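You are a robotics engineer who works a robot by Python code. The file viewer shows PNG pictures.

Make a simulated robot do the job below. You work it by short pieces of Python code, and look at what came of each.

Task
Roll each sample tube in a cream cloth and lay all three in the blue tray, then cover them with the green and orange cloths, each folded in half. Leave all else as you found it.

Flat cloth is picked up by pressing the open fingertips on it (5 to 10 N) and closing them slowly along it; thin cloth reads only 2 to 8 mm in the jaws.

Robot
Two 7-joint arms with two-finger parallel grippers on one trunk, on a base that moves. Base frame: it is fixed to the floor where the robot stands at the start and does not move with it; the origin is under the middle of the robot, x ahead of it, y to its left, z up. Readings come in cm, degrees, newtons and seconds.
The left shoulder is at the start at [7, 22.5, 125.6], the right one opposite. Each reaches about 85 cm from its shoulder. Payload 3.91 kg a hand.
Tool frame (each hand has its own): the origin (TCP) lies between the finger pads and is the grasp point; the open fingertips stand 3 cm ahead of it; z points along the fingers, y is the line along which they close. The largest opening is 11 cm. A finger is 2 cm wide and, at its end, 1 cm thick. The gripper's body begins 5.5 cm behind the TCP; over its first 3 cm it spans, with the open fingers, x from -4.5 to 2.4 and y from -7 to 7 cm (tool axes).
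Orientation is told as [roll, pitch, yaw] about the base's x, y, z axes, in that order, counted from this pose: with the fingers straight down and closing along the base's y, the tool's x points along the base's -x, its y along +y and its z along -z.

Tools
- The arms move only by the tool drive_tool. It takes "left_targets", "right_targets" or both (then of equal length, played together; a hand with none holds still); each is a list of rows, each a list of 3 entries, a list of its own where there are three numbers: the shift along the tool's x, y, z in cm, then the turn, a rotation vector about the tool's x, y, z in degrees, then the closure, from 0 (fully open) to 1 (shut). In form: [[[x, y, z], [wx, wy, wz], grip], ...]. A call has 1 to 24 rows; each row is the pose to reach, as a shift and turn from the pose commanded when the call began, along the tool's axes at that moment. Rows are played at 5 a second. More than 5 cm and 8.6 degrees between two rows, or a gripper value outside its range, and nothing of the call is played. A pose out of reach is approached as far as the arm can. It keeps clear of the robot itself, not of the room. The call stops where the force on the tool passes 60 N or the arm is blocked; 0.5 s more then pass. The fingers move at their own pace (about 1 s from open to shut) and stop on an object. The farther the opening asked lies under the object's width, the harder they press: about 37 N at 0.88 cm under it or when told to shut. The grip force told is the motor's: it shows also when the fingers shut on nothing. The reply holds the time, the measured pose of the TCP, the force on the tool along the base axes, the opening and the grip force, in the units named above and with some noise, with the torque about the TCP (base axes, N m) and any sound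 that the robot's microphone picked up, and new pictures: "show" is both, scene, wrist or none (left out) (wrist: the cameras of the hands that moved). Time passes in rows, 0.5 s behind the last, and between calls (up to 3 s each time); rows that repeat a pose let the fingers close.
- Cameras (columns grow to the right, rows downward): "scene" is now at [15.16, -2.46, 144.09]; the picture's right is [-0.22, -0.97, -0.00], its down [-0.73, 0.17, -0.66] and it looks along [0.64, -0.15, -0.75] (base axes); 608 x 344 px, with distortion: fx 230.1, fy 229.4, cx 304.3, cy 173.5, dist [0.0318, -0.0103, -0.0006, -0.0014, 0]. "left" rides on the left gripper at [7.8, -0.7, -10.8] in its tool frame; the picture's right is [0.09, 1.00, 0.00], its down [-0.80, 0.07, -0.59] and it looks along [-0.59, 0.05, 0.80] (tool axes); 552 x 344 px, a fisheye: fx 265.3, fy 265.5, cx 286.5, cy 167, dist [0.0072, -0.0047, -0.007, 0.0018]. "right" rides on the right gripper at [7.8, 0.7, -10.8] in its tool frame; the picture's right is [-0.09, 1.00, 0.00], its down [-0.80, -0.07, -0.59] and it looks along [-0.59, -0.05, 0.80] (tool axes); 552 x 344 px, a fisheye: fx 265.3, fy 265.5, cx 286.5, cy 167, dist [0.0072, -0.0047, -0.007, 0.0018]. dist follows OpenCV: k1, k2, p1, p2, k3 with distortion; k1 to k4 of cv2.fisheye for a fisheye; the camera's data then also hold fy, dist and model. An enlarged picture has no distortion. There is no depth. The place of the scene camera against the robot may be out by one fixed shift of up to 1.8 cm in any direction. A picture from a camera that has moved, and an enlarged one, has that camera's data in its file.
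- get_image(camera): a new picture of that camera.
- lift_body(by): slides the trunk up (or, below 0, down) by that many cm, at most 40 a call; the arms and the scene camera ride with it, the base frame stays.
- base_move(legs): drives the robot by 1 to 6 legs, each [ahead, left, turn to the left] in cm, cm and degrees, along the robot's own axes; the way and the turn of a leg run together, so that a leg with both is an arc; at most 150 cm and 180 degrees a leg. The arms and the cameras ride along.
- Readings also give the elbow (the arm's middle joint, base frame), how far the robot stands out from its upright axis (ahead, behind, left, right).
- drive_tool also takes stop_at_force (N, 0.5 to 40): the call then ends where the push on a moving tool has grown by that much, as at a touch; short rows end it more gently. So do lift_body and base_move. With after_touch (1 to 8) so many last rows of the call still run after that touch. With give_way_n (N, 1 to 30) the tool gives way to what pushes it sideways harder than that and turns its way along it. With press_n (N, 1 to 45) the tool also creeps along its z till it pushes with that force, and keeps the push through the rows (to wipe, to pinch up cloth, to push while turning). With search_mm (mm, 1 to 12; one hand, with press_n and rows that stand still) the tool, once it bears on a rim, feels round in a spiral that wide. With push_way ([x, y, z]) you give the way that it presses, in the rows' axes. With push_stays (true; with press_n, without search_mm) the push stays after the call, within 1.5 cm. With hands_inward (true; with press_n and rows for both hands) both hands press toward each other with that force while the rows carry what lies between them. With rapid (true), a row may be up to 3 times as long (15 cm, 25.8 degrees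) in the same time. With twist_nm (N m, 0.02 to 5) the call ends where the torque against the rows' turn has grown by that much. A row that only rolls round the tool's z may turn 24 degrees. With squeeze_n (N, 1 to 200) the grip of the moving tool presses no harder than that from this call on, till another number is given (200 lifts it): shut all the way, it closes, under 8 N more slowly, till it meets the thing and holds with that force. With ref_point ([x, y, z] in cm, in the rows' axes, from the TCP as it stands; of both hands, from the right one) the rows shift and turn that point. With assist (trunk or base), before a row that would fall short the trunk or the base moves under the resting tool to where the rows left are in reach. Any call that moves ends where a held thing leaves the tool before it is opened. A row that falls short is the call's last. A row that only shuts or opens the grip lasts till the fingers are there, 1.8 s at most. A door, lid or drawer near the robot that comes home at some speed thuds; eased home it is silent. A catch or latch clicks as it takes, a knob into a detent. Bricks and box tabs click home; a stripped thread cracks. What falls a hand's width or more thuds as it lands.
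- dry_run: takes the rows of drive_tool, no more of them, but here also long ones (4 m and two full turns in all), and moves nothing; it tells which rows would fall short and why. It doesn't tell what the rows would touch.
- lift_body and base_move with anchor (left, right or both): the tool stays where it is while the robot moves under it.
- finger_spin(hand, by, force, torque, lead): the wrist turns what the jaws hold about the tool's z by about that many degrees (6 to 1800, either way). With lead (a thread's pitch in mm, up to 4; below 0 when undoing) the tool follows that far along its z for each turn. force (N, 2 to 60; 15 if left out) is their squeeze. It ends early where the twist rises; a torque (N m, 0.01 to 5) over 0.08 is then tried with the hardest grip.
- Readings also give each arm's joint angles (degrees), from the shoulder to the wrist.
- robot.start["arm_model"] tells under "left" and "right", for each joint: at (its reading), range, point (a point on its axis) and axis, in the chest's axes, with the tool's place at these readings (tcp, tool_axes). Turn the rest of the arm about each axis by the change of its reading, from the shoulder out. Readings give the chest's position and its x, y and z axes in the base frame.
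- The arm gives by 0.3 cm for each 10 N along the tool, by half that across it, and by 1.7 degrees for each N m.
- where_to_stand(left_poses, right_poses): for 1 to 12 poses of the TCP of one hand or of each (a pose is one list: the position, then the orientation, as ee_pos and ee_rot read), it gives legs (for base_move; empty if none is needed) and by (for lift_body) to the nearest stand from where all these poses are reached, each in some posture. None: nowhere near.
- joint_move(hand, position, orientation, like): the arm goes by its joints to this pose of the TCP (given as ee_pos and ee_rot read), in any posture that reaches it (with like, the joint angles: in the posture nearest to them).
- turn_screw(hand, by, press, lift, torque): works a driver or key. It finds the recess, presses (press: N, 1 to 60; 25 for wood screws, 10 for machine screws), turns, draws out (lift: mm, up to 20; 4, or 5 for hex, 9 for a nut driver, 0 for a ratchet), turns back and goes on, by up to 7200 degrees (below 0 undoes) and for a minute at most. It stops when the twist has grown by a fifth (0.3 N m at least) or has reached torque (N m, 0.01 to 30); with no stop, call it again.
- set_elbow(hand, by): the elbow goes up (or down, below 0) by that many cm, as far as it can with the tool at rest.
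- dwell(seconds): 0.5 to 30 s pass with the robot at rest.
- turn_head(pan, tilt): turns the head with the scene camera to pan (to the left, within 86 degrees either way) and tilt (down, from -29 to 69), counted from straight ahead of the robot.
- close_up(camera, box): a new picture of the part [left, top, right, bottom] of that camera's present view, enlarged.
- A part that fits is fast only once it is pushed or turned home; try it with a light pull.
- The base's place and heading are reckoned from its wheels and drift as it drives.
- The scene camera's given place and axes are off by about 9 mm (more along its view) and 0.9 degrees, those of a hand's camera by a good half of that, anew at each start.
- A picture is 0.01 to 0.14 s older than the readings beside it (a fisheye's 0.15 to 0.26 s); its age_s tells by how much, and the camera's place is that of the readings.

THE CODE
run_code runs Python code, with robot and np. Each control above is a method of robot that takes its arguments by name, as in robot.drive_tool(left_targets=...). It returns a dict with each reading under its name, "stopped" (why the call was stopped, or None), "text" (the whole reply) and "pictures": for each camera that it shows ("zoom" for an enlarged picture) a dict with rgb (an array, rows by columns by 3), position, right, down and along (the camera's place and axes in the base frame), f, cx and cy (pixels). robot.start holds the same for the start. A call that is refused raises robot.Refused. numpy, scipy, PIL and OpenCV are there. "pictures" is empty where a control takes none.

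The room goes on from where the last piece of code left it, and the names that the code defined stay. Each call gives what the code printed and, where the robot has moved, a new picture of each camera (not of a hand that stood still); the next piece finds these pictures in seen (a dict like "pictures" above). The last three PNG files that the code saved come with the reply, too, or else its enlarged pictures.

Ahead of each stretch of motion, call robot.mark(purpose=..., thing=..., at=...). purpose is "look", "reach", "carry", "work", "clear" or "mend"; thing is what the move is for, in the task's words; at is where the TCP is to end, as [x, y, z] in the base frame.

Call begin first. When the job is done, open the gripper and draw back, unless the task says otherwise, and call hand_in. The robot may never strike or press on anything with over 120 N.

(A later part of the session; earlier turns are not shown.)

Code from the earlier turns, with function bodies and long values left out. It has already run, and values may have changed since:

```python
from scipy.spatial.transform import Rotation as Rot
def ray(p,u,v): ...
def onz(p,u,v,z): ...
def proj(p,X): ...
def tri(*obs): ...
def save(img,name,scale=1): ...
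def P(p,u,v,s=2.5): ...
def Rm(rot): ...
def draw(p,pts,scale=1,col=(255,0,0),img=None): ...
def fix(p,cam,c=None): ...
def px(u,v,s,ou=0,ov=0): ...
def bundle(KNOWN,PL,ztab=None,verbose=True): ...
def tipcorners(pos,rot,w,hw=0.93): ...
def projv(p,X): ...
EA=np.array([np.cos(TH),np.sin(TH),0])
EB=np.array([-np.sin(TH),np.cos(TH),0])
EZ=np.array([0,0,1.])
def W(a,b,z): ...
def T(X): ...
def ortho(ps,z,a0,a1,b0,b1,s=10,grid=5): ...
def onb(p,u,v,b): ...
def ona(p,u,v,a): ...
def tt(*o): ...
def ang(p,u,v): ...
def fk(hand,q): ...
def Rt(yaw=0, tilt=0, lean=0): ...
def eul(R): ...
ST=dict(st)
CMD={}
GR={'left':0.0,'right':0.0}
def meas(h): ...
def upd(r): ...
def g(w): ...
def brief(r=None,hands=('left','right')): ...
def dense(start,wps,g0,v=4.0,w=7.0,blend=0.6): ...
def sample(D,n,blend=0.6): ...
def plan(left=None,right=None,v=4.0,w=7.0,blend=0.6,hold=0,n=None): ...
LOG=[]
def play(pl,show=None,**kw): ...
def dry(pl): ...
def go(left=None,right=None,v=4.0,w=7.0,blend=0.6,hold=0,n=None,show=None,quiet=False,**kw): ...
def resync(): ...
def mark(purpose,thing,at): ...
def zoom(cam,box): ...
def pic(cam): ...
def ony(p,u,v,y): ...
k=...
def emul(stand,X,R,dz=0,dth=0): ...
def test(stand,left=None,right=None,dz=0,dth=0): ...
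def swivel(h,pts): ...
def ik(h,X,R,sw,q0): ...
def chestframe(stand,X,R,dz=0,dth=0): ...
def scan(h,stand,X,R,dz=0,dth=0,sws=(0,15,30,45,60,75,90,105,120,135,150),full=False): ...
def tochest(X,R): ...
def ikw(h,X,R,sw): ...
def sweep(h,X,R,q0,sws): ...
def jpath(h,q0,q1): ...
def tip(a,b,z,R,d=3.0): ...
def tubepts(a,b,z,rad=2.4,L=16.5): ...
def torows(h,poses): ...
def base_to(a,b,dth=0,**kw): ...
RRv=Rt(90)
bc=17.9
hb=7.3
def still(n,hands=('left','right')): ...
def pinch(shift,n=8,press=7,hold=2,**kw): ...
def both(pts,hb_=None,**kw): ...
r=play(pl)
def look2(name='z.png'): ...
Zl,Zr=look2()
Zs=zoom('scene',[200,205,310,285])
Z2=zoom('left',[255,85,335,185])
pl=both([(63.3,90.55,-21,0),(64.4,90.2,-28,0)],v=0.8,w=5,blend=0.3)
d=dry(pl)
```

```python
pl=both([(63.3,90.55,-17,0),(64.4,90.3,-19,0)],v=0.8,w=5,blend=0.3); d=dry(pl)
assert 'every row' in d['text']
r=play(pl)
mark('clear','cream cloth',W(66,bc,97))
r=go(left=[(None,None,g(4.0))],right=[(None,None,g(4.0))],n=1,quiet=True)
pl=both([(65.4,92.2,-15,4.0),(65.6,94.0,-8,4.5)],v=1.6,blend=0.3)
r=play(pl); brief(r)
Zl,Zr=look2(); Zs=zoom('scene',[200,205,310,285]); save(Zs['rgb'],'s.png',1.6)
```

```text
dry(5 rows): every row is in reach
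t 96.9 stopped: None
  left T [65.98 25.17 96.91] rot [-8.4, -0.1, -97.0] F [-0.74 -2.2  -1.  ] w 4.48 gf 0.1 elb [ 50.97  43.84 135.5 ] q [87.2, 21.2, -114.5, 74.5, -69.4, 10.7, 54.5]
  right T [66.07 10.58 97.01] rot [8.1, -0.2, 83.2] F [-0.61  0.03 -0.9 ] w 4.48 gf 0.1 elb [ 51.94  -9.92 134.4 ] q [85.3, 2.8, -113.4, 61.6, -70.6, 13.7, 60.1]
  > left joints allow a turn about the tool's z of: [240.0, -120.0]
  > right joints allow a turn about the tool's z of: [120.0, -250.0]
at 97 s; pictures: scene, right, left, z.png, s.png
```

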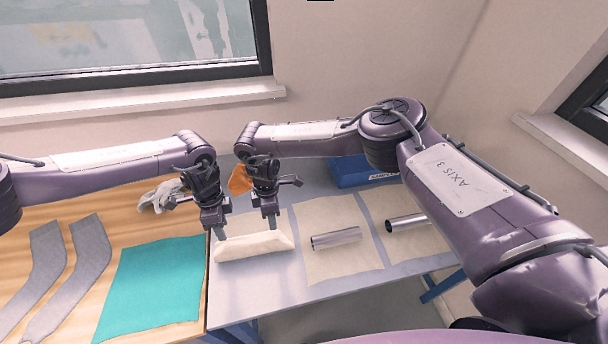

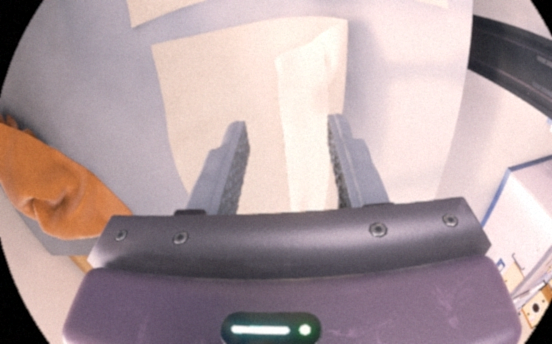

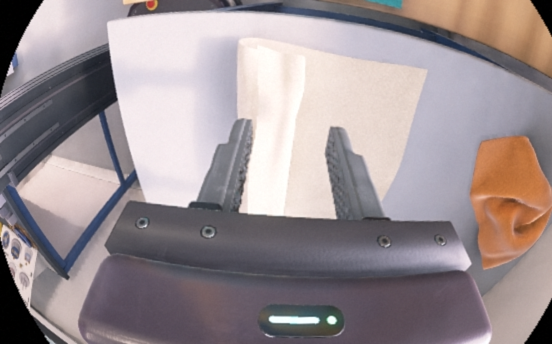

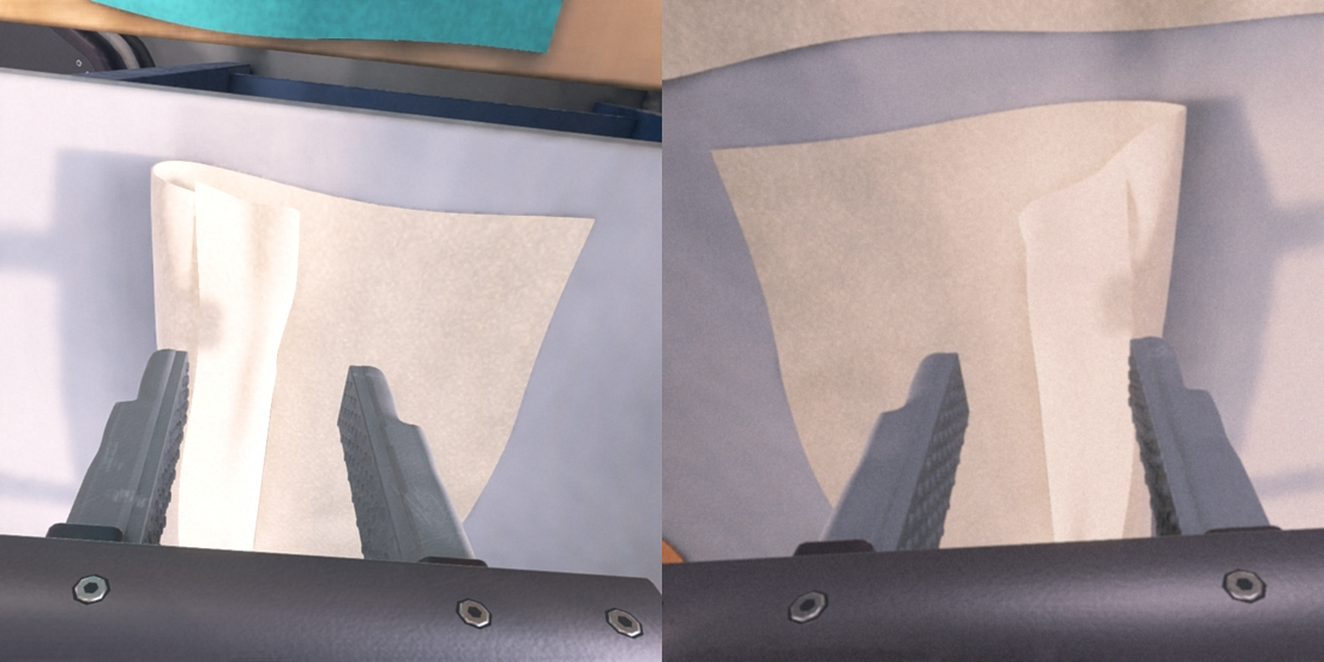

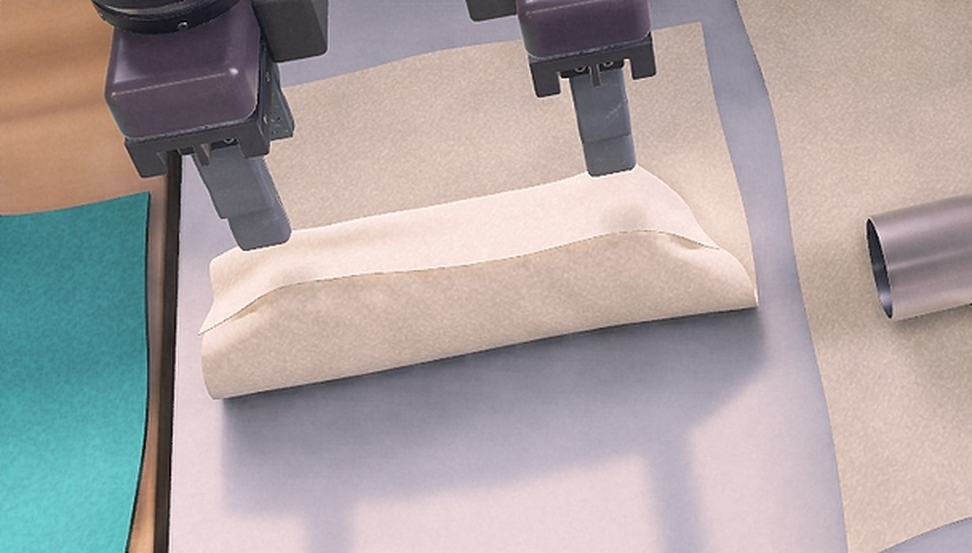

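```python
def axis_from_near(p,u,v,zc=87.45,r=2.5):
    o,d=ray(p,u,v); o=T(o); d=T(d); n=np.hypot(d[0],d[2]); da,dz=d[0]/n,d[2]/n
    # circle centre lies r beyond the tangent ray (toward +a)
    return o[0]+(zc-o[2])*da/dz+r/abs(dz), (o+d*(zc-o[2])/d[2])[1]
for uv in [(300,384),(480,348),(650,320)]: print(axis_from_near(Zs,*px(*uv,1.6)))
print('L',axis_from_near(Zl,*px(155,320,1.2)),'R',axis_from_near(Zr,*px(1166,310,1.2,552)))
print('far corners',T(onz(Zl,*px(595,219,1.2),85.0)),T(onz(Zr,*px(711,150,1.2,552),85.0)))
TAU=58
def railpose(ac,beta,s,b,zc=87.5,rt=2.6,tau=None,yaw=180,lift=0):
    tau=TAU if tau is None else tau
    R=Rt(yaw,tau); b1=np.radians(90-tau); be=np.radians(beta)
    c=W(ac+rt*np.sin(be)+s*np.cos(b1),b,zc+rt*np.cos(be)-s*np.sin(b1)+lift)
    up=R[:,0] if R[2,0]>0 else -R[:,0]
    return c-3*R[:,2]+0.93*up,R
def stroke(a0,beta0,smax,b,rb=2.5,rt=2.6,zc=87.5,step=0.5):
    b1=90-TAU; ph1=np.radians(b1-beta0); ph2=ph1+smax/rt; n=int(np.ceil(rb*ph2/step)); out=[]
    wv=np.ones(n); wv[0]=wv[-1]=0.5; wv[-2]=0.8
    for ph in np.concatenate([[0],np.cumsum(wv)/wv.sum()*ph2]):
        out.append(railpose(a0+rb*ph,beta0+np.degrees(min(ph,ph1)),max(0,ph-ph1)*rt,b,zc,rt))
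    return out,a0+rb*ph2
S_,aend=stroke(62.6,-10,5.3,bc); print(aend,[T(p) for p,R in S_][::3])
p0,R0r=S_[0]
pl=plan(left=[(W(64,24,100),Rt(-110,8),g(6)),(W(60.5,19,98),Rt(-160,35),g(9)),(p0+EZ*3.5,R0r,g(10)),(p0+EZ*1.0,R0r,g(10),2)],
        right=[(W(66,5,101),RRv,g(6)),(W(67,-3,101),RRv,g(7.5))],w=7.5); d=dry(pl)
```

```text
(np.float64(61.728751413395486), np.float64(25.507260492897945))
(np.float64(61.60584981192515), np.float64(17.78819518535998))
(np.float64(61.21005200371004), np.float64(10.303997419449216))
L (np.float64(62.730906080962235), np.float64(23.869595724738282)) R (np.float64(62.86981768481471), np.float64(12.045388153600303))
far corners [76.05 29.18 85.  ] [75.53  5.15 85.  ]
69.5287495607479 [array([60.1 , 17.9 , 92.44]), array([62.83, 17.9 , 92.31]), array([65.91, 17.9 , 91.45]), array([68.97, 17.9 , 90.56]), array([72.03, 17.9 , 89.66])]
dry(19 rows): every row is in reach
at 97 s; pictures: scene
```

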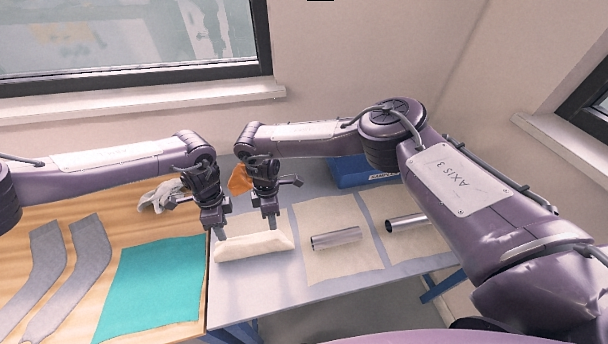

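```python
S_,aend=stroke(62.7,-12,5.3,bc); p0,R0r=S_[0]
mark('reach','roll of tube and cream cloth',p0)
pl=plan(left=[(W(64,24,100),Rt(-110,8),g(6)),(W(60.5,19,98),Rt(-160,35),g(9)),(p0+EZ*3.5,R0r,g(10)),(p0+EZ*0.6,R0r,g(10),1.5)],
        right=[(W(66,5,101),RRv,g(6)),(W(67,-3,101),RRv,g(7.5))],w=7.5)
r=play(pl); brief(r)
def down_in(R): return [round(float(x),4) for x in R.T@(-EZ)]
def rowsfor(h,poses,gr=None,pre=0,post=0):
    gr=GR[h] if gr is None else gr
    L=[(p,R,gr) for p,R in poses]; return {h:[L[0]]*pre+L+[L[-1]]*post}
dry(rowsfor('left',S_))
Zr=zoom('right',[170,70,400,230]); Zl=zoom('left',[130,60,450,230]); save(np.hstack([Zl['rgb'],Zr['rgb']]),'z.png',1.2)
```

```text
t 101.7 stopped: None
  left T [60.03 17.9  93.05] rot [0.3, 57.6, 173.2] F [-2.09 -1.05  2.8 ] w 10.06 gf 0.1 elb [ 51.69  34.36 131.  ] q [80.2, 1.9, -139.2, 100.1, -58.5, -74.6, 18.8]
  right T [ 67.03  -3.   100.92] rot [0.1, -0.2, 83.3] F [ 0.59 -0.74 -1.2 ] w 7.47 gf 0.2 elb [ 49.17 -23.04 138.6 ] q [93.7, 28.5, -115.0, 85.6, -66.8, 4.9, 56.8]
  > left joints allow a turn about the tool's z of: [210.0, -360.0]
  > right joints allow a turn about the tool's z of: [120.0, -240.0]
dry(16 rows): every row is in reach
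at 102 s; pictures: scene, right, left, z.png
```

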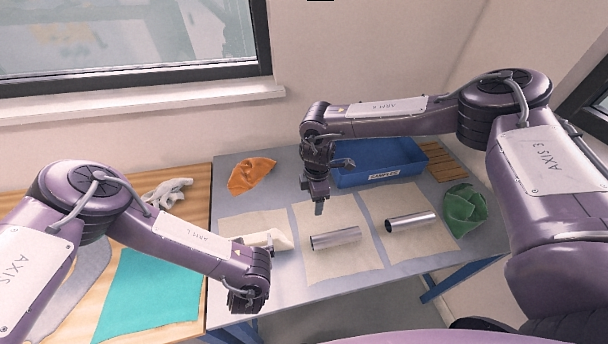

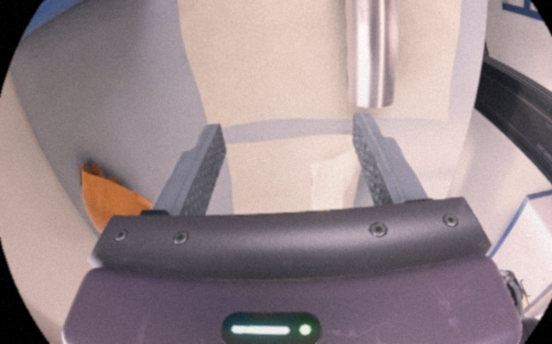

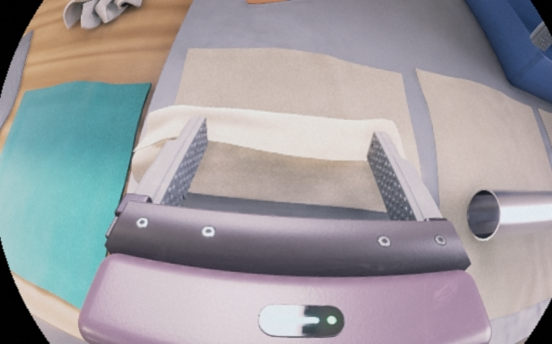

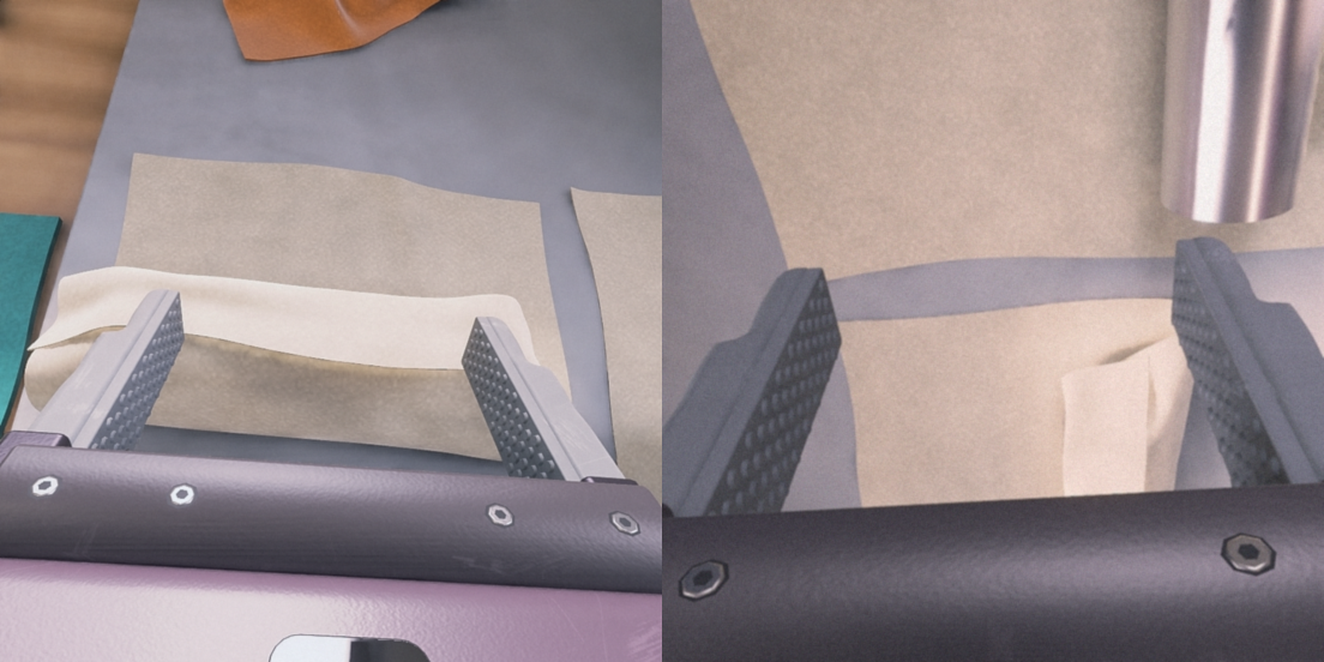

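```python
mark('work','roll the tube in the cream cloth',S_[-1][0])
r=play(rowsfor('left',S_,pre=3),press_n=6,push_way=down_in(R0r)); brief(r,['left']); print('planned',T(S_[-1][0]))
Zr=zoom('right',[170,70,400,230]); Zl=zoom('left',[100,60,480,260]); save(np.hstack([Zl['rgb'],Zr['rgb']]),'z.png',1.2)
```

```text
t 106.0 stopped: None
  left T [73.41 17.76 90.12] rot [0.0, 56.8, 172.9] F [-2.69  3.1   9.  ] w 9.95 gf 0.1 elb [ 51.94  33.99 132.  ] q [82.4, 0.8, -147.1, 78.1, -22.5, -54.0, -12.0]
  > left joints allow a turn about the tool's z of: [160.0, -350.0]
planned [73.54 17.9  89.27]
at 106 s; pictures: scene, left, z.png
```

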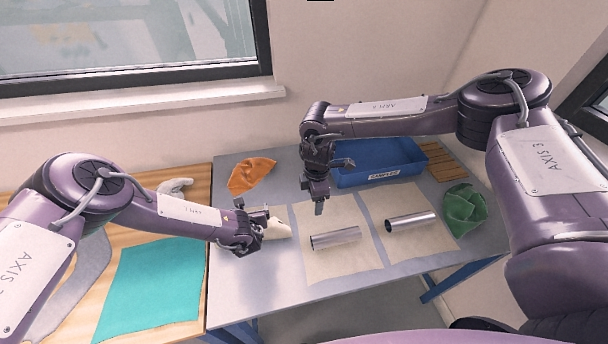

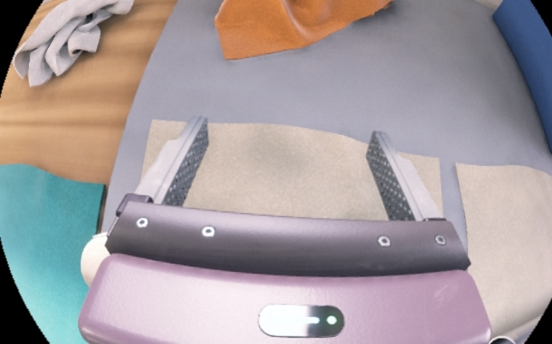

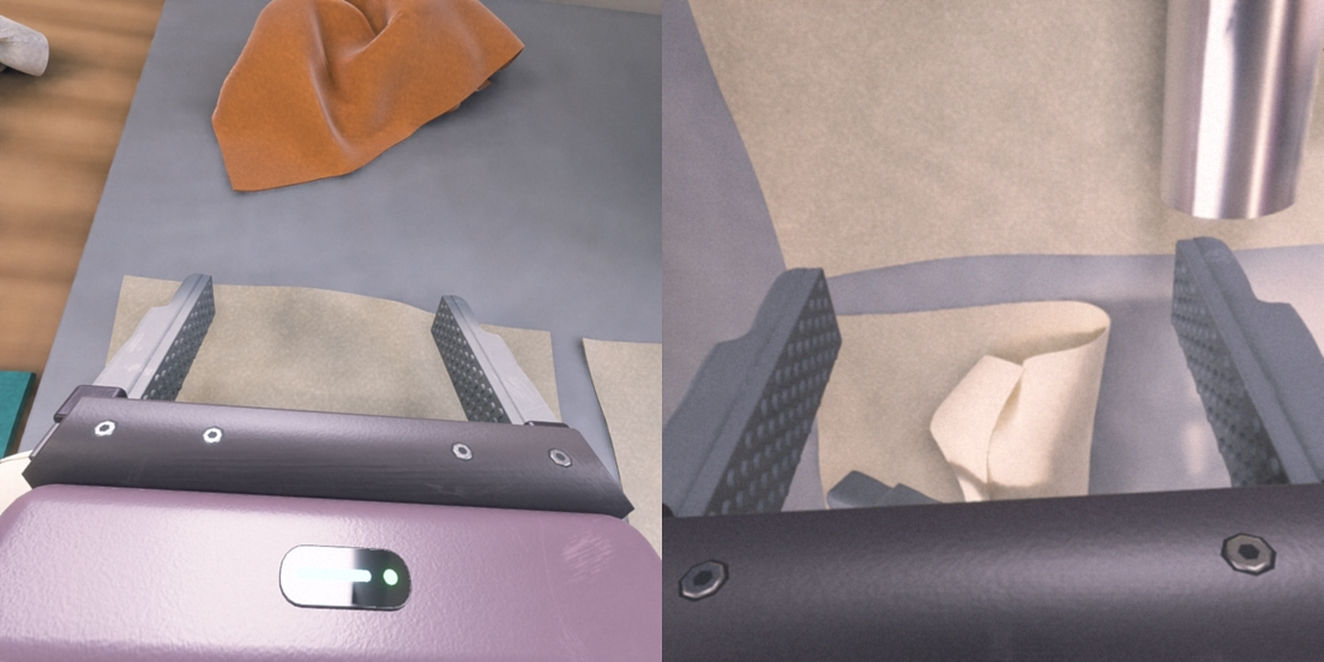

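```python
print('R near',axis_from_near(Zr,*px(1092,480,1.2,552)))
Zs=zoom('scene',[225,200,315,265]); save(Zs['rgb'],'s.png',1.6)
Z2=zoom('right',[235,130,345,220]); save(Z2['rgb'],'r.png',1.6)
print(LOG[-1])
```

```text
R near (np.float64(66.60632203085548), np.float64(13.345337368573434))
clock: 106.0
left_ee_pos: [75.0, 8.94, 90.12]
left_ee_rot: [0.0, 56.8, 172.9]
left_ft_force: [-2.3, 3.4, 9.0]
left_wrist_torque: [-0.09, 0.82, -0.36]
left_width: 9.95
left_grasp_force: 0.1
left_joint angles: [82.4, 0.8, -147.1, 78.1, -22.5, -54.0, -12.0]
left_elbow: [55.6, 27.6, 132.0]
right_ee_pos: [66.18, -10.92, 100.94]
right_ee_rot: [0.1, -0.2, 83.3]
right_ft_force: [0.9, -0.3, -0.9]
right_wrist_torque: [0.11, 0.07, 0.04]
right_width: 7.47
right_grasp_force: 0.1
right_joint angles: [93.7, 28.5, -115.1, 85.4, -66.8, 5.0, 56.7]
right_elbow: [46.1, -28.7, 138.5]
left joints allow a turn about the tool's z of: [160.0, -350.0]
trunk travel left (down, up): [-87.2, 6.8]
robot x, y, heading: [16.48, 10.49, -7.4]
stands out: [61.0, 26.0, 29.0, 43.0]
chest position: [17.07, 10.43, 137.62]
chest axes: [[0.992, -0.1261, -0.0037], [0.1261, 0.992, 0.0007], [0.0036, -0.0011, 1.0]]
head pan, tilt: [-13.0, 48.5]
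at 106 s; pictures: s.png, r.png
```

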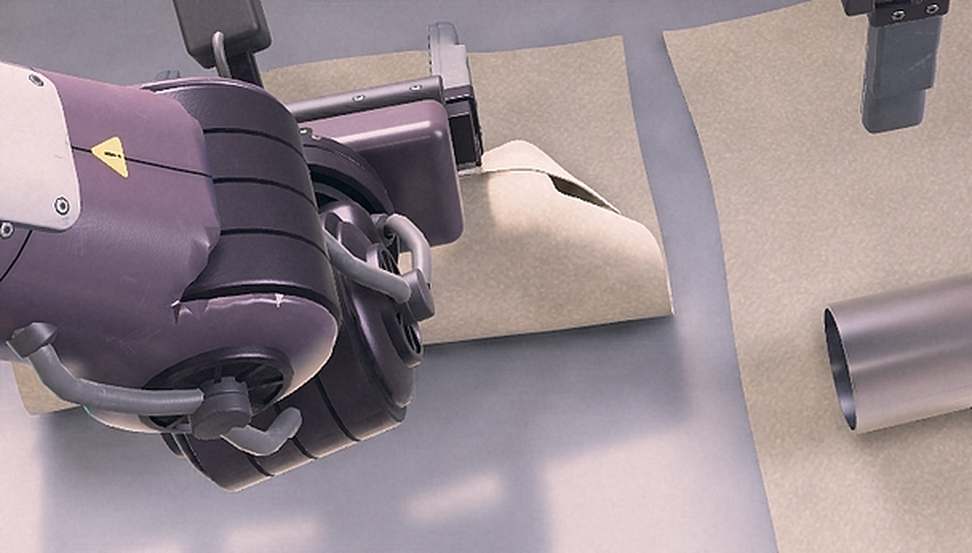

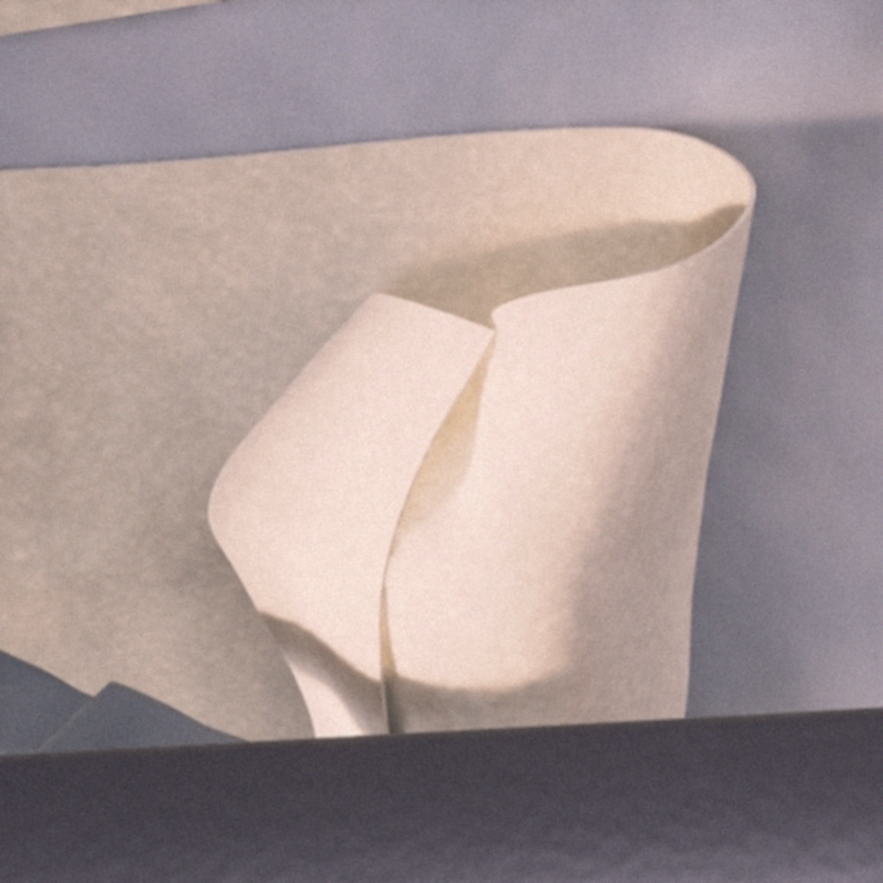

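```python
TAU=70
resync()
S_,aend=stroke(66.6,-30,4.6,bc); p0,R0r=S_[0]; print(aend,T(p0))
p=CMD['left'][0]
mark('reach','roll of tube and cream cloth',p0)
pl=plan(left=[(p+EZ*3.2-EA*1.0,None,None,2),(p0+EZ*3.2+EA*2.5,R0r,None),(p0+EZ*1.0,R0r,None,1.5)],v=3); d=dry(pl)
assert 'every row' in d['text']
r=play(pl); brief(r,['left']); dry(rowsfor('left',S_))
Zr=zoom('right',[215,120,365,230]); Zl=zoom('left',[100,60,480,260]); save(np.hstack([Zl['rgb'],Zr['rgb']]),'z.png',1.2)
```

```text
73.20473848806984 [62.8  17.9  91.65]
dry(9 rows): every row is in reach
t 108.3 stopped: None
  left T [62.75 17.95 92.3 ] rot [0.1, 71.0, 173.4] F [-2.46  1.22  2.6 ] w 9.95 gf 0.1 elb [ 51.27  35.42 129.2 ] q [76.9, 3.5, -147.7, 94.3, -15.0, -87.9, -17.3]
  > left joints allow a turn about the tool's z of: [210.0, -190.0]
dry(15 rows): left hand would fall short: row 4, 5, 6, 7, 8, 9, 10, 11, 12, 13, 14 (row 4: joint 3 at its end (1 is at the shoulder); short by 0.5 cm and 0.0 degrees; another posture of the arm reaches the last pose; with assist the robot looks for a place from which the rows are in reach)
at 108 s; pictures: scene, left, z.png
```

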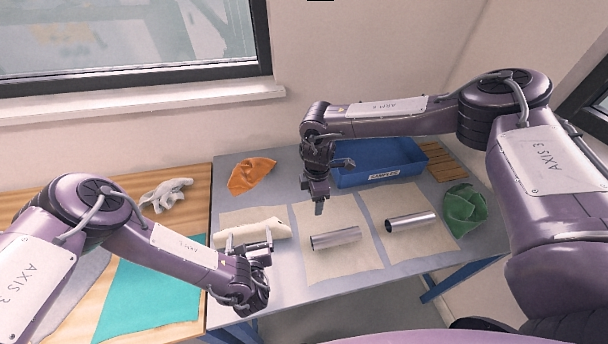

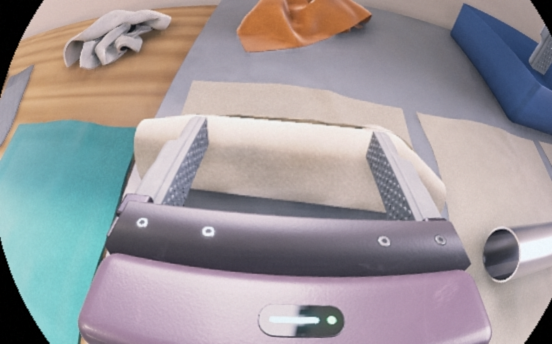

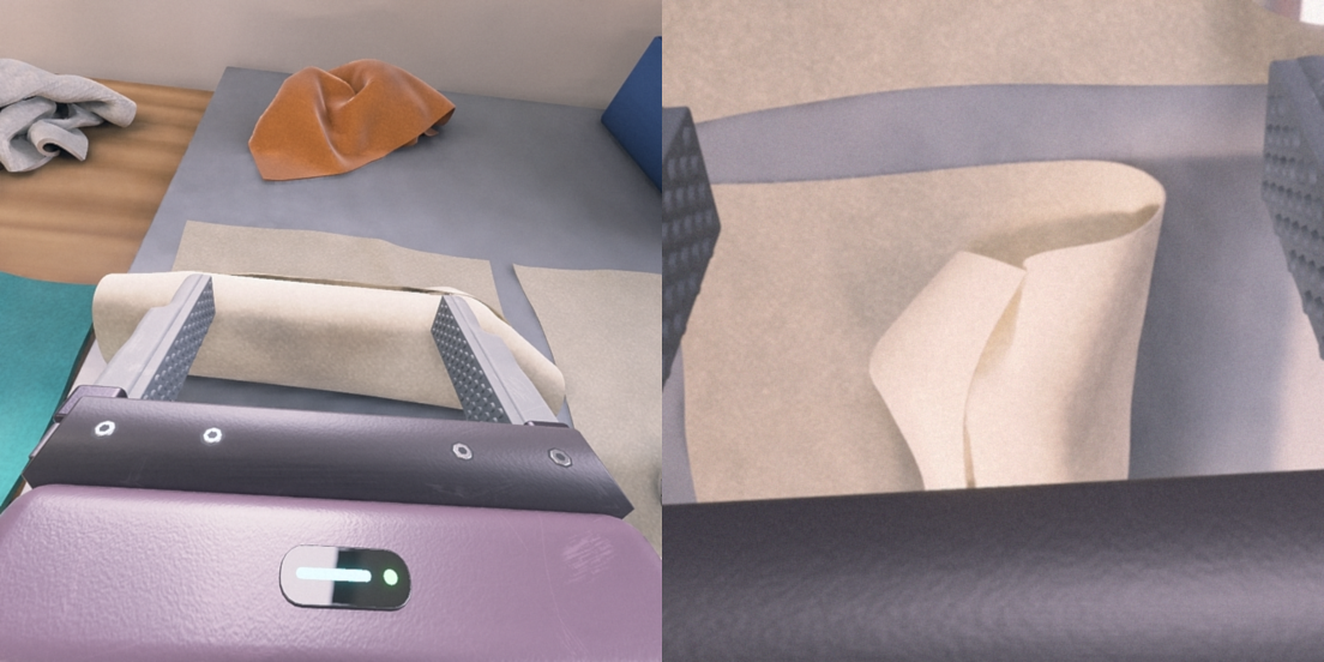

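```python
for nm,uv,z in [('hem edge',(970,480),89.2),('apex',(925,490),86.5),('near',(1130,470),87.4),('shade',(1060,440),89.3),('far edge',(690,480),85)]:
    print(nm,T(onz(Zr,*px(*uv,1.2,552),z)))
print('cam',T(Zl['position']))
o=T(Zl['position'])
for nm,uv in [('far sil',(330,280)),('hem edge',(330,286)),('near sil',(330,386))]:
    d=T(ray(Zl,*px(*uv,1.2))[1]); print(nm,np.degrees(np.arctan2(-d[2],d[0])),T(onz(Zl,*px(*uv,1.2),87.45)))
print(axis_from_near(Zl,*px(330,386,1.2)), axis_from_near(Zl,*px(330,286,1.2),r=-2.5))
Zs=zoom('scene',[205,200,305,262]); save(Zs['rgb'],'s.png',1.8)
Z2=zoom('left',[130,100,450,215]); save(Z2['rgb'],'l.png',2)
```

```text
hem edge [68.76 12.24 89.2 ]
apex [70.48 15.32 86.5 ]
near [64.15 14.05 87.4 ]
shade [66.21 10.82 89.3 ]
far edge [78.43 15.76 85.  ]
cam [ 55.25  18.91 103.31]
far sil 45.07155262536021 [71.06 17.68 87.45]
hem edge 46.0119401178922 [70.55 17.67 87.45]
near sil 62.074910266598806 [63.65 17.5  87.45]
(np.float64(66.48115939152026), np.float64(17.501616596600122)) (np.float64(67.07807270792613), np.float64(17.667666392901975))
at 108 s; pictures: s.png, l.png
```

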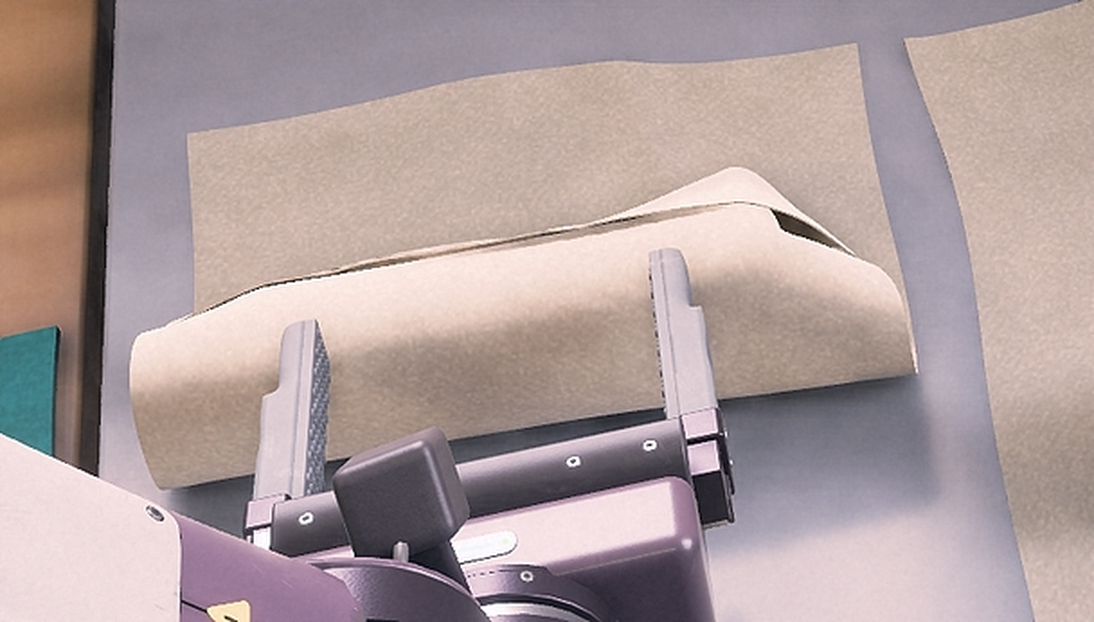

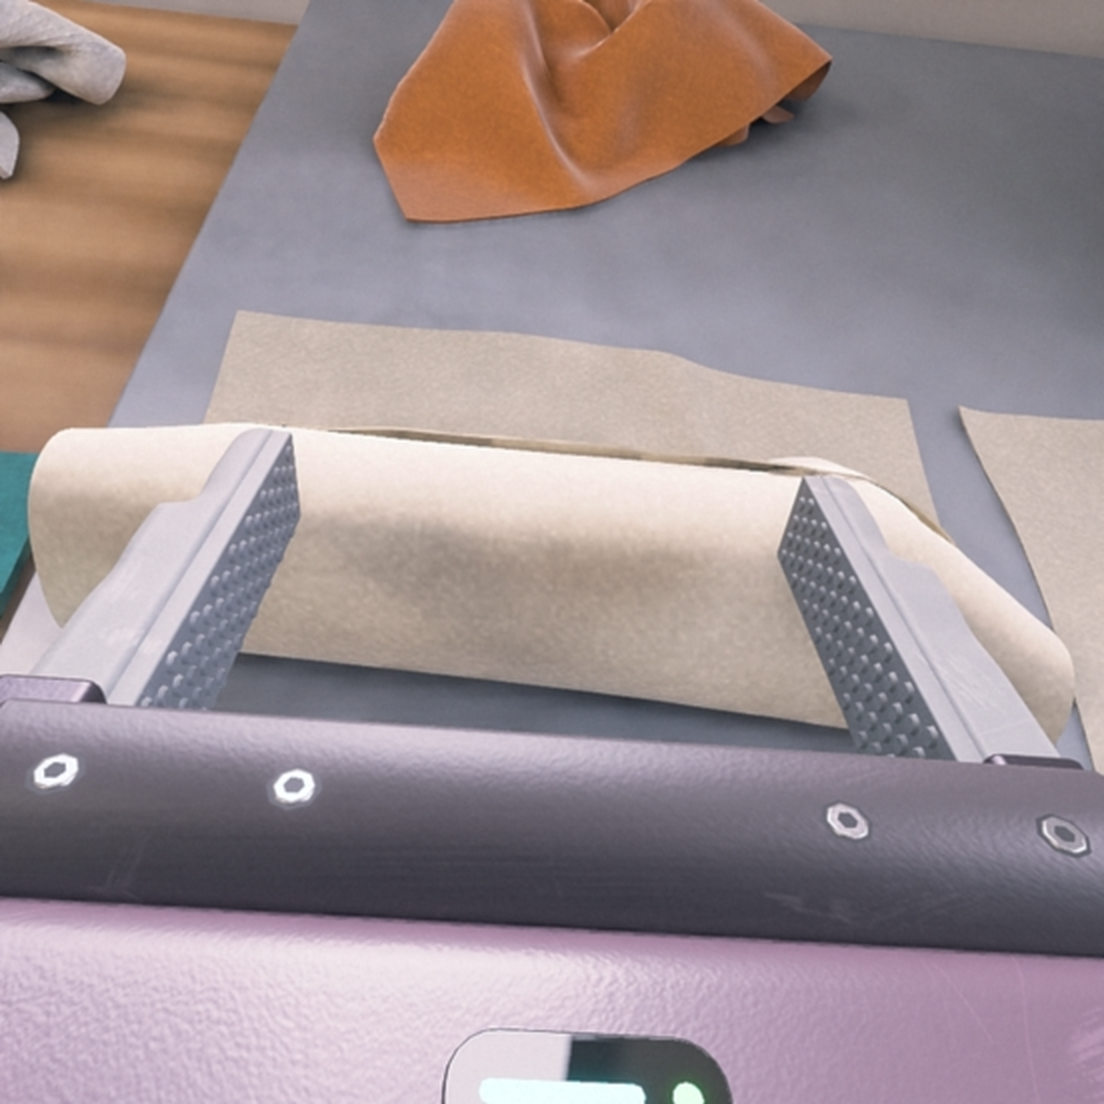

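```python
r=robot.set_elbow(hand='left',by=-7); upd(r); brief(r,['left'])
S_,aend=stroke(66.7,-30,4.6,bc); d=dry(rowsfor('left',S_))
assert 'every row' in d['text']
k=10
mark('work','roll the tube in the cream cloth',S_[-1][0])
r=play(rowsfor('left',S_[:k],pre=3),press_n=11,push_way=down_in(R0r)); brief(r,['left']); print('planned',T(S_[k-1][0]),len(S_)); print(ST['left_wrist_torque'])
Zr=zoom('right',[200,120,350,230]); Zl=zoom('left',[100,60,480,260]); save(np.hstack([Zl['rgb'],Zr['rgb']]),'z.png',1.2)
```

```text
t 109.6 stopped: None
  left T [62.83 17.93 92.22] rot [0.2, 70.9, 173.4] F [-2.3   0.73  0.7 ] w 9.95 gf 0.0 elb [ 50.43  31.49 127.4 ] q [73.0, -3.8, -143.3, 86.9, -65.7, -85.1, 29.2]
  > left hand out of reach, approached as far as the arm can: row 1
dry(15 rows): left hand would fall short: row 4, 5, 6, 7, 8, 9, 10, 11, 12, 13, 14 (row 4: joint 3 at its end (1 is at the shoulder); short by 0.6 cm and 0.0 degrees; another posture of the arm reaches the last pose; with assist the robot looks for a place from which the rows are in reach)
Traceback (most recent call last):
  File "code47", line 4, in <module>
    assert 'every row' in d['text']
           ^^^^^^^^^^^^^^^^^^^^^^^^
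AssertionError
at 110 s; pictures: scene
```

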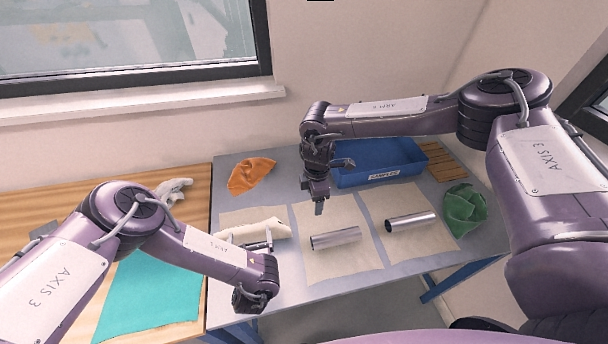

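```python
for TAU in (58,62,66,76):
    S_,aend=stroke(66.7,-30,4.6,bc)
    print(TAU,end=' '); dry({'left':[(S_[0][0]+EZ*0.8,S_[0][1],GR['left'])]+rowsfor('left',S_)['left']})
q=np.array(ST['left_joint angles']); print(swivel('left',fk('left',q)[2]))
for TAU in (60,70):
    S_,aend=stroke(66.7,-30,4.6,bc)
    for i in (0,7,14): print(TAU,i,scan('left',(15.13,12.32),*S_[i],dz=12,dth=-0.7,sws=(45,60,75,90,100,110,120,130,140)))
```

```text
58 dry(17 rows): every row is in reach
62 dry(16 rows): every row is in reach
66 dry(16 rows): every row is in reach
76 dry(15 rows): left hand would fall short: row 5, 6, 7, 8, 9, 10, 11, 12, 13, 14, 15 (row 5: joint 3 at its end (1 is at the shoulder); short by 1.1 cm and 0.0 degrees; another posture of the arm reaches the last pose; with assist the robot looks for a place from which the rows are in reach)
134.23348983216994
60 0 45(m27,y33) 60(m25,y34) 75(m27,y34) 90(m19,y33) 100(m12,y32) 110(m8,y30) 120(m6,y27) 130(m4,y23) 140(m0,y19)
60 7 45(m33,y32) 60(m42,y33) 75(m43,y34) 90(m29,y33) 100(m21,y32) 110(m15,y30) 120(m9,y28) 130(m4,y25) 140(m0,y22)
60 14 45(m38,y28) 60(m41,y30) 75(m43,y31) 90(m36,y30) 100(m27,y29) 110(m20,y28) 120(m13,y26) 130(m6,y24) 140(m0,y21)
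70 0 45(m17,y32) 60(m12,y32) 75(m8,y31) 90(m8,y29) 100(m4,y28) 130(m0,y22) 140(m0,y18)
70 7 45(m30,y30) 60(m27,y31) 75(m27,y31) 90(m22,y30) 100(m14,y29) 110(m7,y28) 120(m1,y26)
70 14 45(m36,y27) 60(m38,y28) 75(m39,y29) 90(m29,y29) 100(m21,y28) 110(m13,y27) 120(m7,y25) 130(m1,y23)
at 110 s; pictures: scene
```

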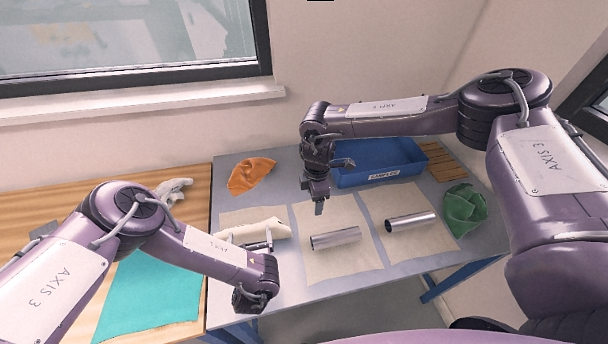

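```python
TAU=66
S_,aend=stroke(66.7,-30,4.6,bc); R0r=S_[0][1]; k=11
r=play({'left':[(S_[0][0]+EZ*0.25,R0r,GR['left'])]})
mark('work','roll the tube in the cream cloth',S_[-1][0])
r=play(rowsfor('left',S_[:k],pre=3),press_n=11,push_way=down_in(R0r)); brief(r,['left']); print('planned',T(S_[k-1][0]),len(S_),aend); print(ST['left_wrist_torque'])
Zr=zoom('right',[200,120,350,230]); Zl=zoom('left',[100,60,480,260]); save(np.hstack([Zl['rgb'],Zr['rgb']]),'z.png',1.2)
```

```text
t 112.2 stopped: None
  left T [65.52 17.9  90.79] rot [-0.2, 67.1, 173.3] F [-3.45  0.19  0.4 ] w 9.95 gf 0.1 elb [ 51.28  32.8  129.6 ] q [77.8, -1.6, -147.3, 87.4, -36.8, -77.4, 4.3]
  > left hand out of reach, approached as far as the arm can: row 7 (row 7: joint 3 at its end (1 is at the shoulder); short by 0.2 cm and 0.0 degrees)
  > left joints allow a turn about the tool's z of: [0.0, -350.0]
planned [72.97 17.9  90.81] 15 73.47927141326927
[-0.06, -0.16, -0.08]
at 113 s; pictures: scene, left, z.png
```

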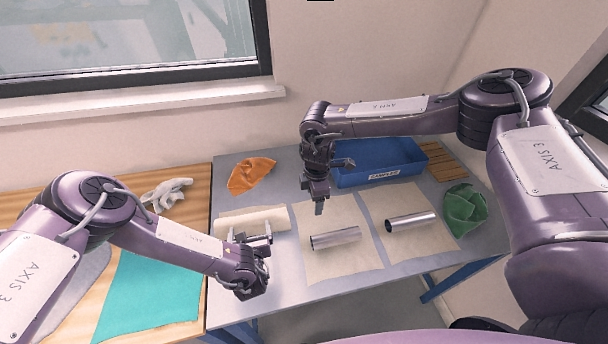

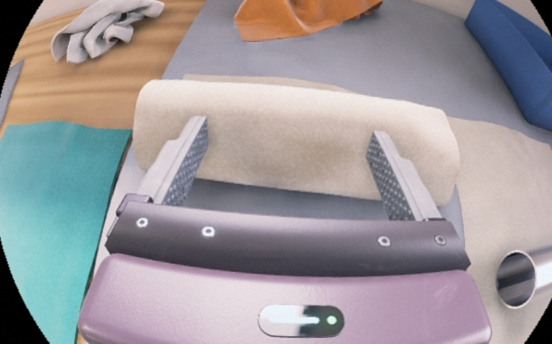

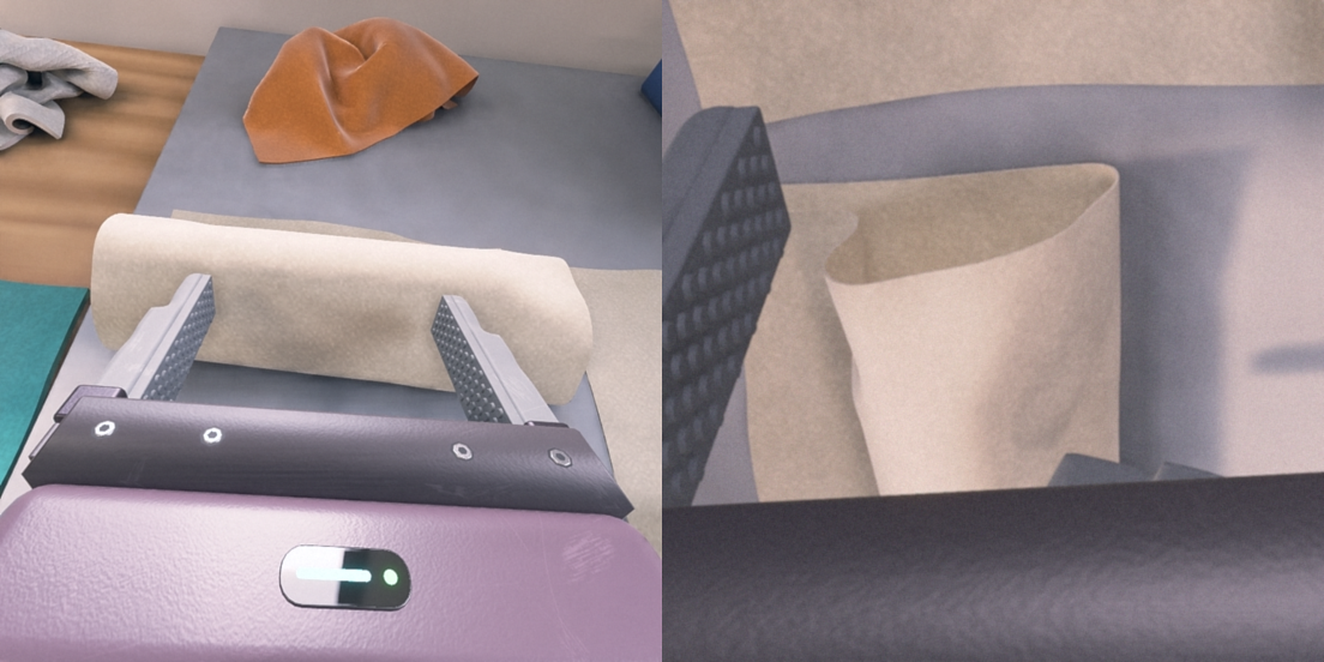

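```python
for nm,uv,z in [('far sil',(872,470),87.5),('near',(1120,440),87.0),('shade',(990,420),89.3),('far edge',(756,480),85)]:
    print(nm,T(onz(Zr,*px(*uv,1.2,552),z)))
print(axis_from_near(Zl,*px(330,377,1.2),r=2.6), axis_from_near(Zl,*px(330,231,1.2),r=-2.6))
Zs=zoom('scene',[205,195,305,257]); save(Zs['rgb'],'s.png',1.8)
save(ortho([Zs],85.0,58,86,0,36,s=22),'o.png')
```

```text
far sil [73.9  12.98 87.5 ]
near [66.5  12.85 87.  ]
shade [69.9   9.62 89.3 ]
far edge [78.59 15.59 85.  ]
(np.float64(68.7269328870914), np.float64(17.602234575210453)) (np.float64(71.58782562456625), np.float64(17.955902886263647))
at 113 s; pictures: s.png, o.png
```

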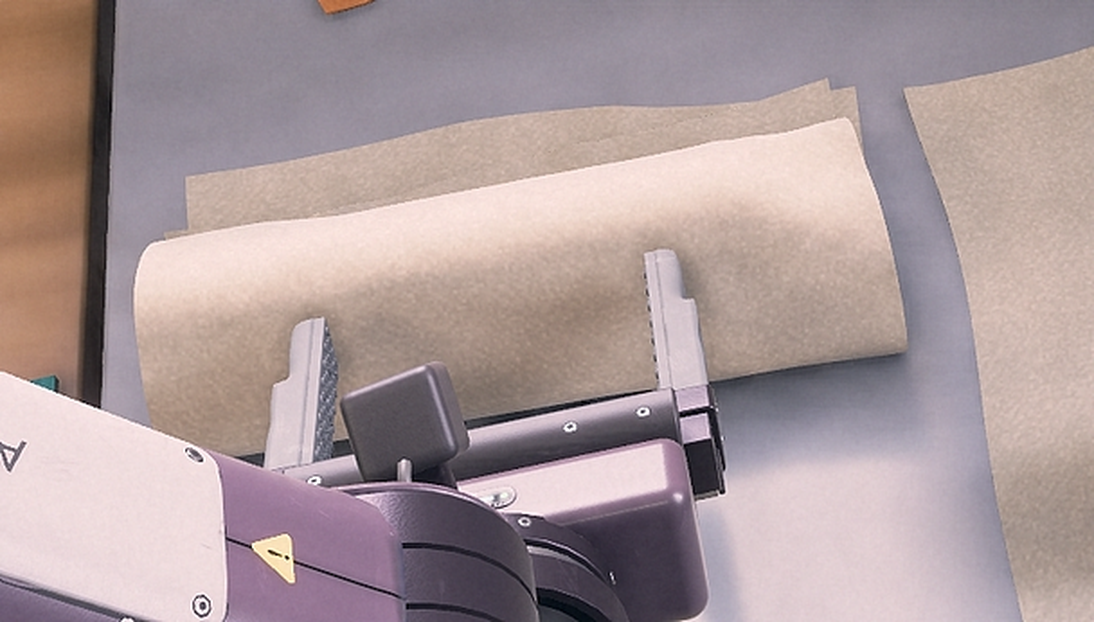

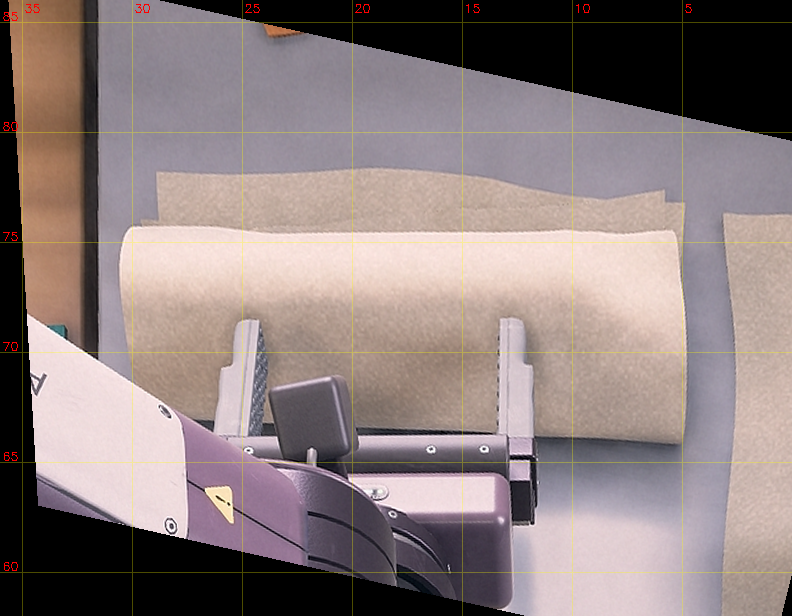

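```python
def Rg(h,tilt,lean):
    """closing axis across the tube; lean inward about a, then pitched about the tube's axis b"""
    yaw=-90 if h=='left' else 90; ln=-lean if h=='left' else lean
    return Rot.from_rotvec(-EB*np.radians(tilt)).as_matrix()@Rt(yaw,0,ln)
def grippose(h,a,b,z,tilt,lean,d=2.7):
    R=Rg(h,tilt,lean); return W(a,b,z)-R[:,2]*d,R
def rng(h,stand,a,b,lean,dz,dth=0,sws=(0,20,60,80,100,115,130)):
    out=[]
    for tl in (45,0,-35,-45):
        out.append('%d:[%s]'%(tl,scan(h,stand,*grippose(h,a,b,87.6,tl,lean),dz=dz,dth=dth,sws=sws)))
    return '\n      '.join(out)
for h in ('left','right'):
    for lean in (0,25):
        print(h,lean,'\n     ',rng(h,(15.13,12.32),57,18,lean,12,-0.7))
```

```text
left 0 
      45:[0(m35,y27) 20(m31,y32) 60(m35,y37) 80(m25,y36) 100(m18,y32) 115(m12,y26) 130(m4,y21)]
      0:[0(m19,y21) 80(m4,y32) 100(m15,y31) 115(m25,y29) 130(m14,y26)]
      -35:[]
      -45:[20(m0,y16)]
left 25 
      45:[0(m31,y26) 20(m36,y34) 60(m36,y43) 80(m37,y43) 100(m14,y41)]
      0:[60(m15,y37) 80(m27,y40) 100(m41,y40) 115(m22,y38) 130(m5,y34)]
      -35:[115(m4,y27) 130(m24,y28)]
      -45:[20(m0,y20)]
right 0 
      45:[0(m22,y-20) 20(m20,y-23) 60(m35,y-26) 80(m30,y-24) 100(m19,y-18) 115(m10,y-14) 130(m2,y-10)]
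      0:[0(m14,y-16) 60(m0,y-19) 80(m5,y-20) 100(m13,y-19) 115(m18,y-18) 130(m13,y-15)]
      -35:[20(m0,y-10) 60(m0,y-11)]
      -45:[]
right 25 
      45:[0(m33,y-26) 20(m44,y-31) 60(m45,y-35) 80(m27,y-33) 100(m10,y-29) 115(m1,y-25)]
      0:[0(m11,y-18) 20(m10,y-23) 60(m21,y-30) 80(m31,y-31) 100(m38,y-30) 115(m22,y-27) 130(m8,y-24)]
      -35:[0(m5,y-13) 20(m7,y-14)]
      -45:[0(m4,y-13) 20(m6,y-14) 60(m3,y-15)]
at 113 s; pictures: none, as the robot has not moved
```

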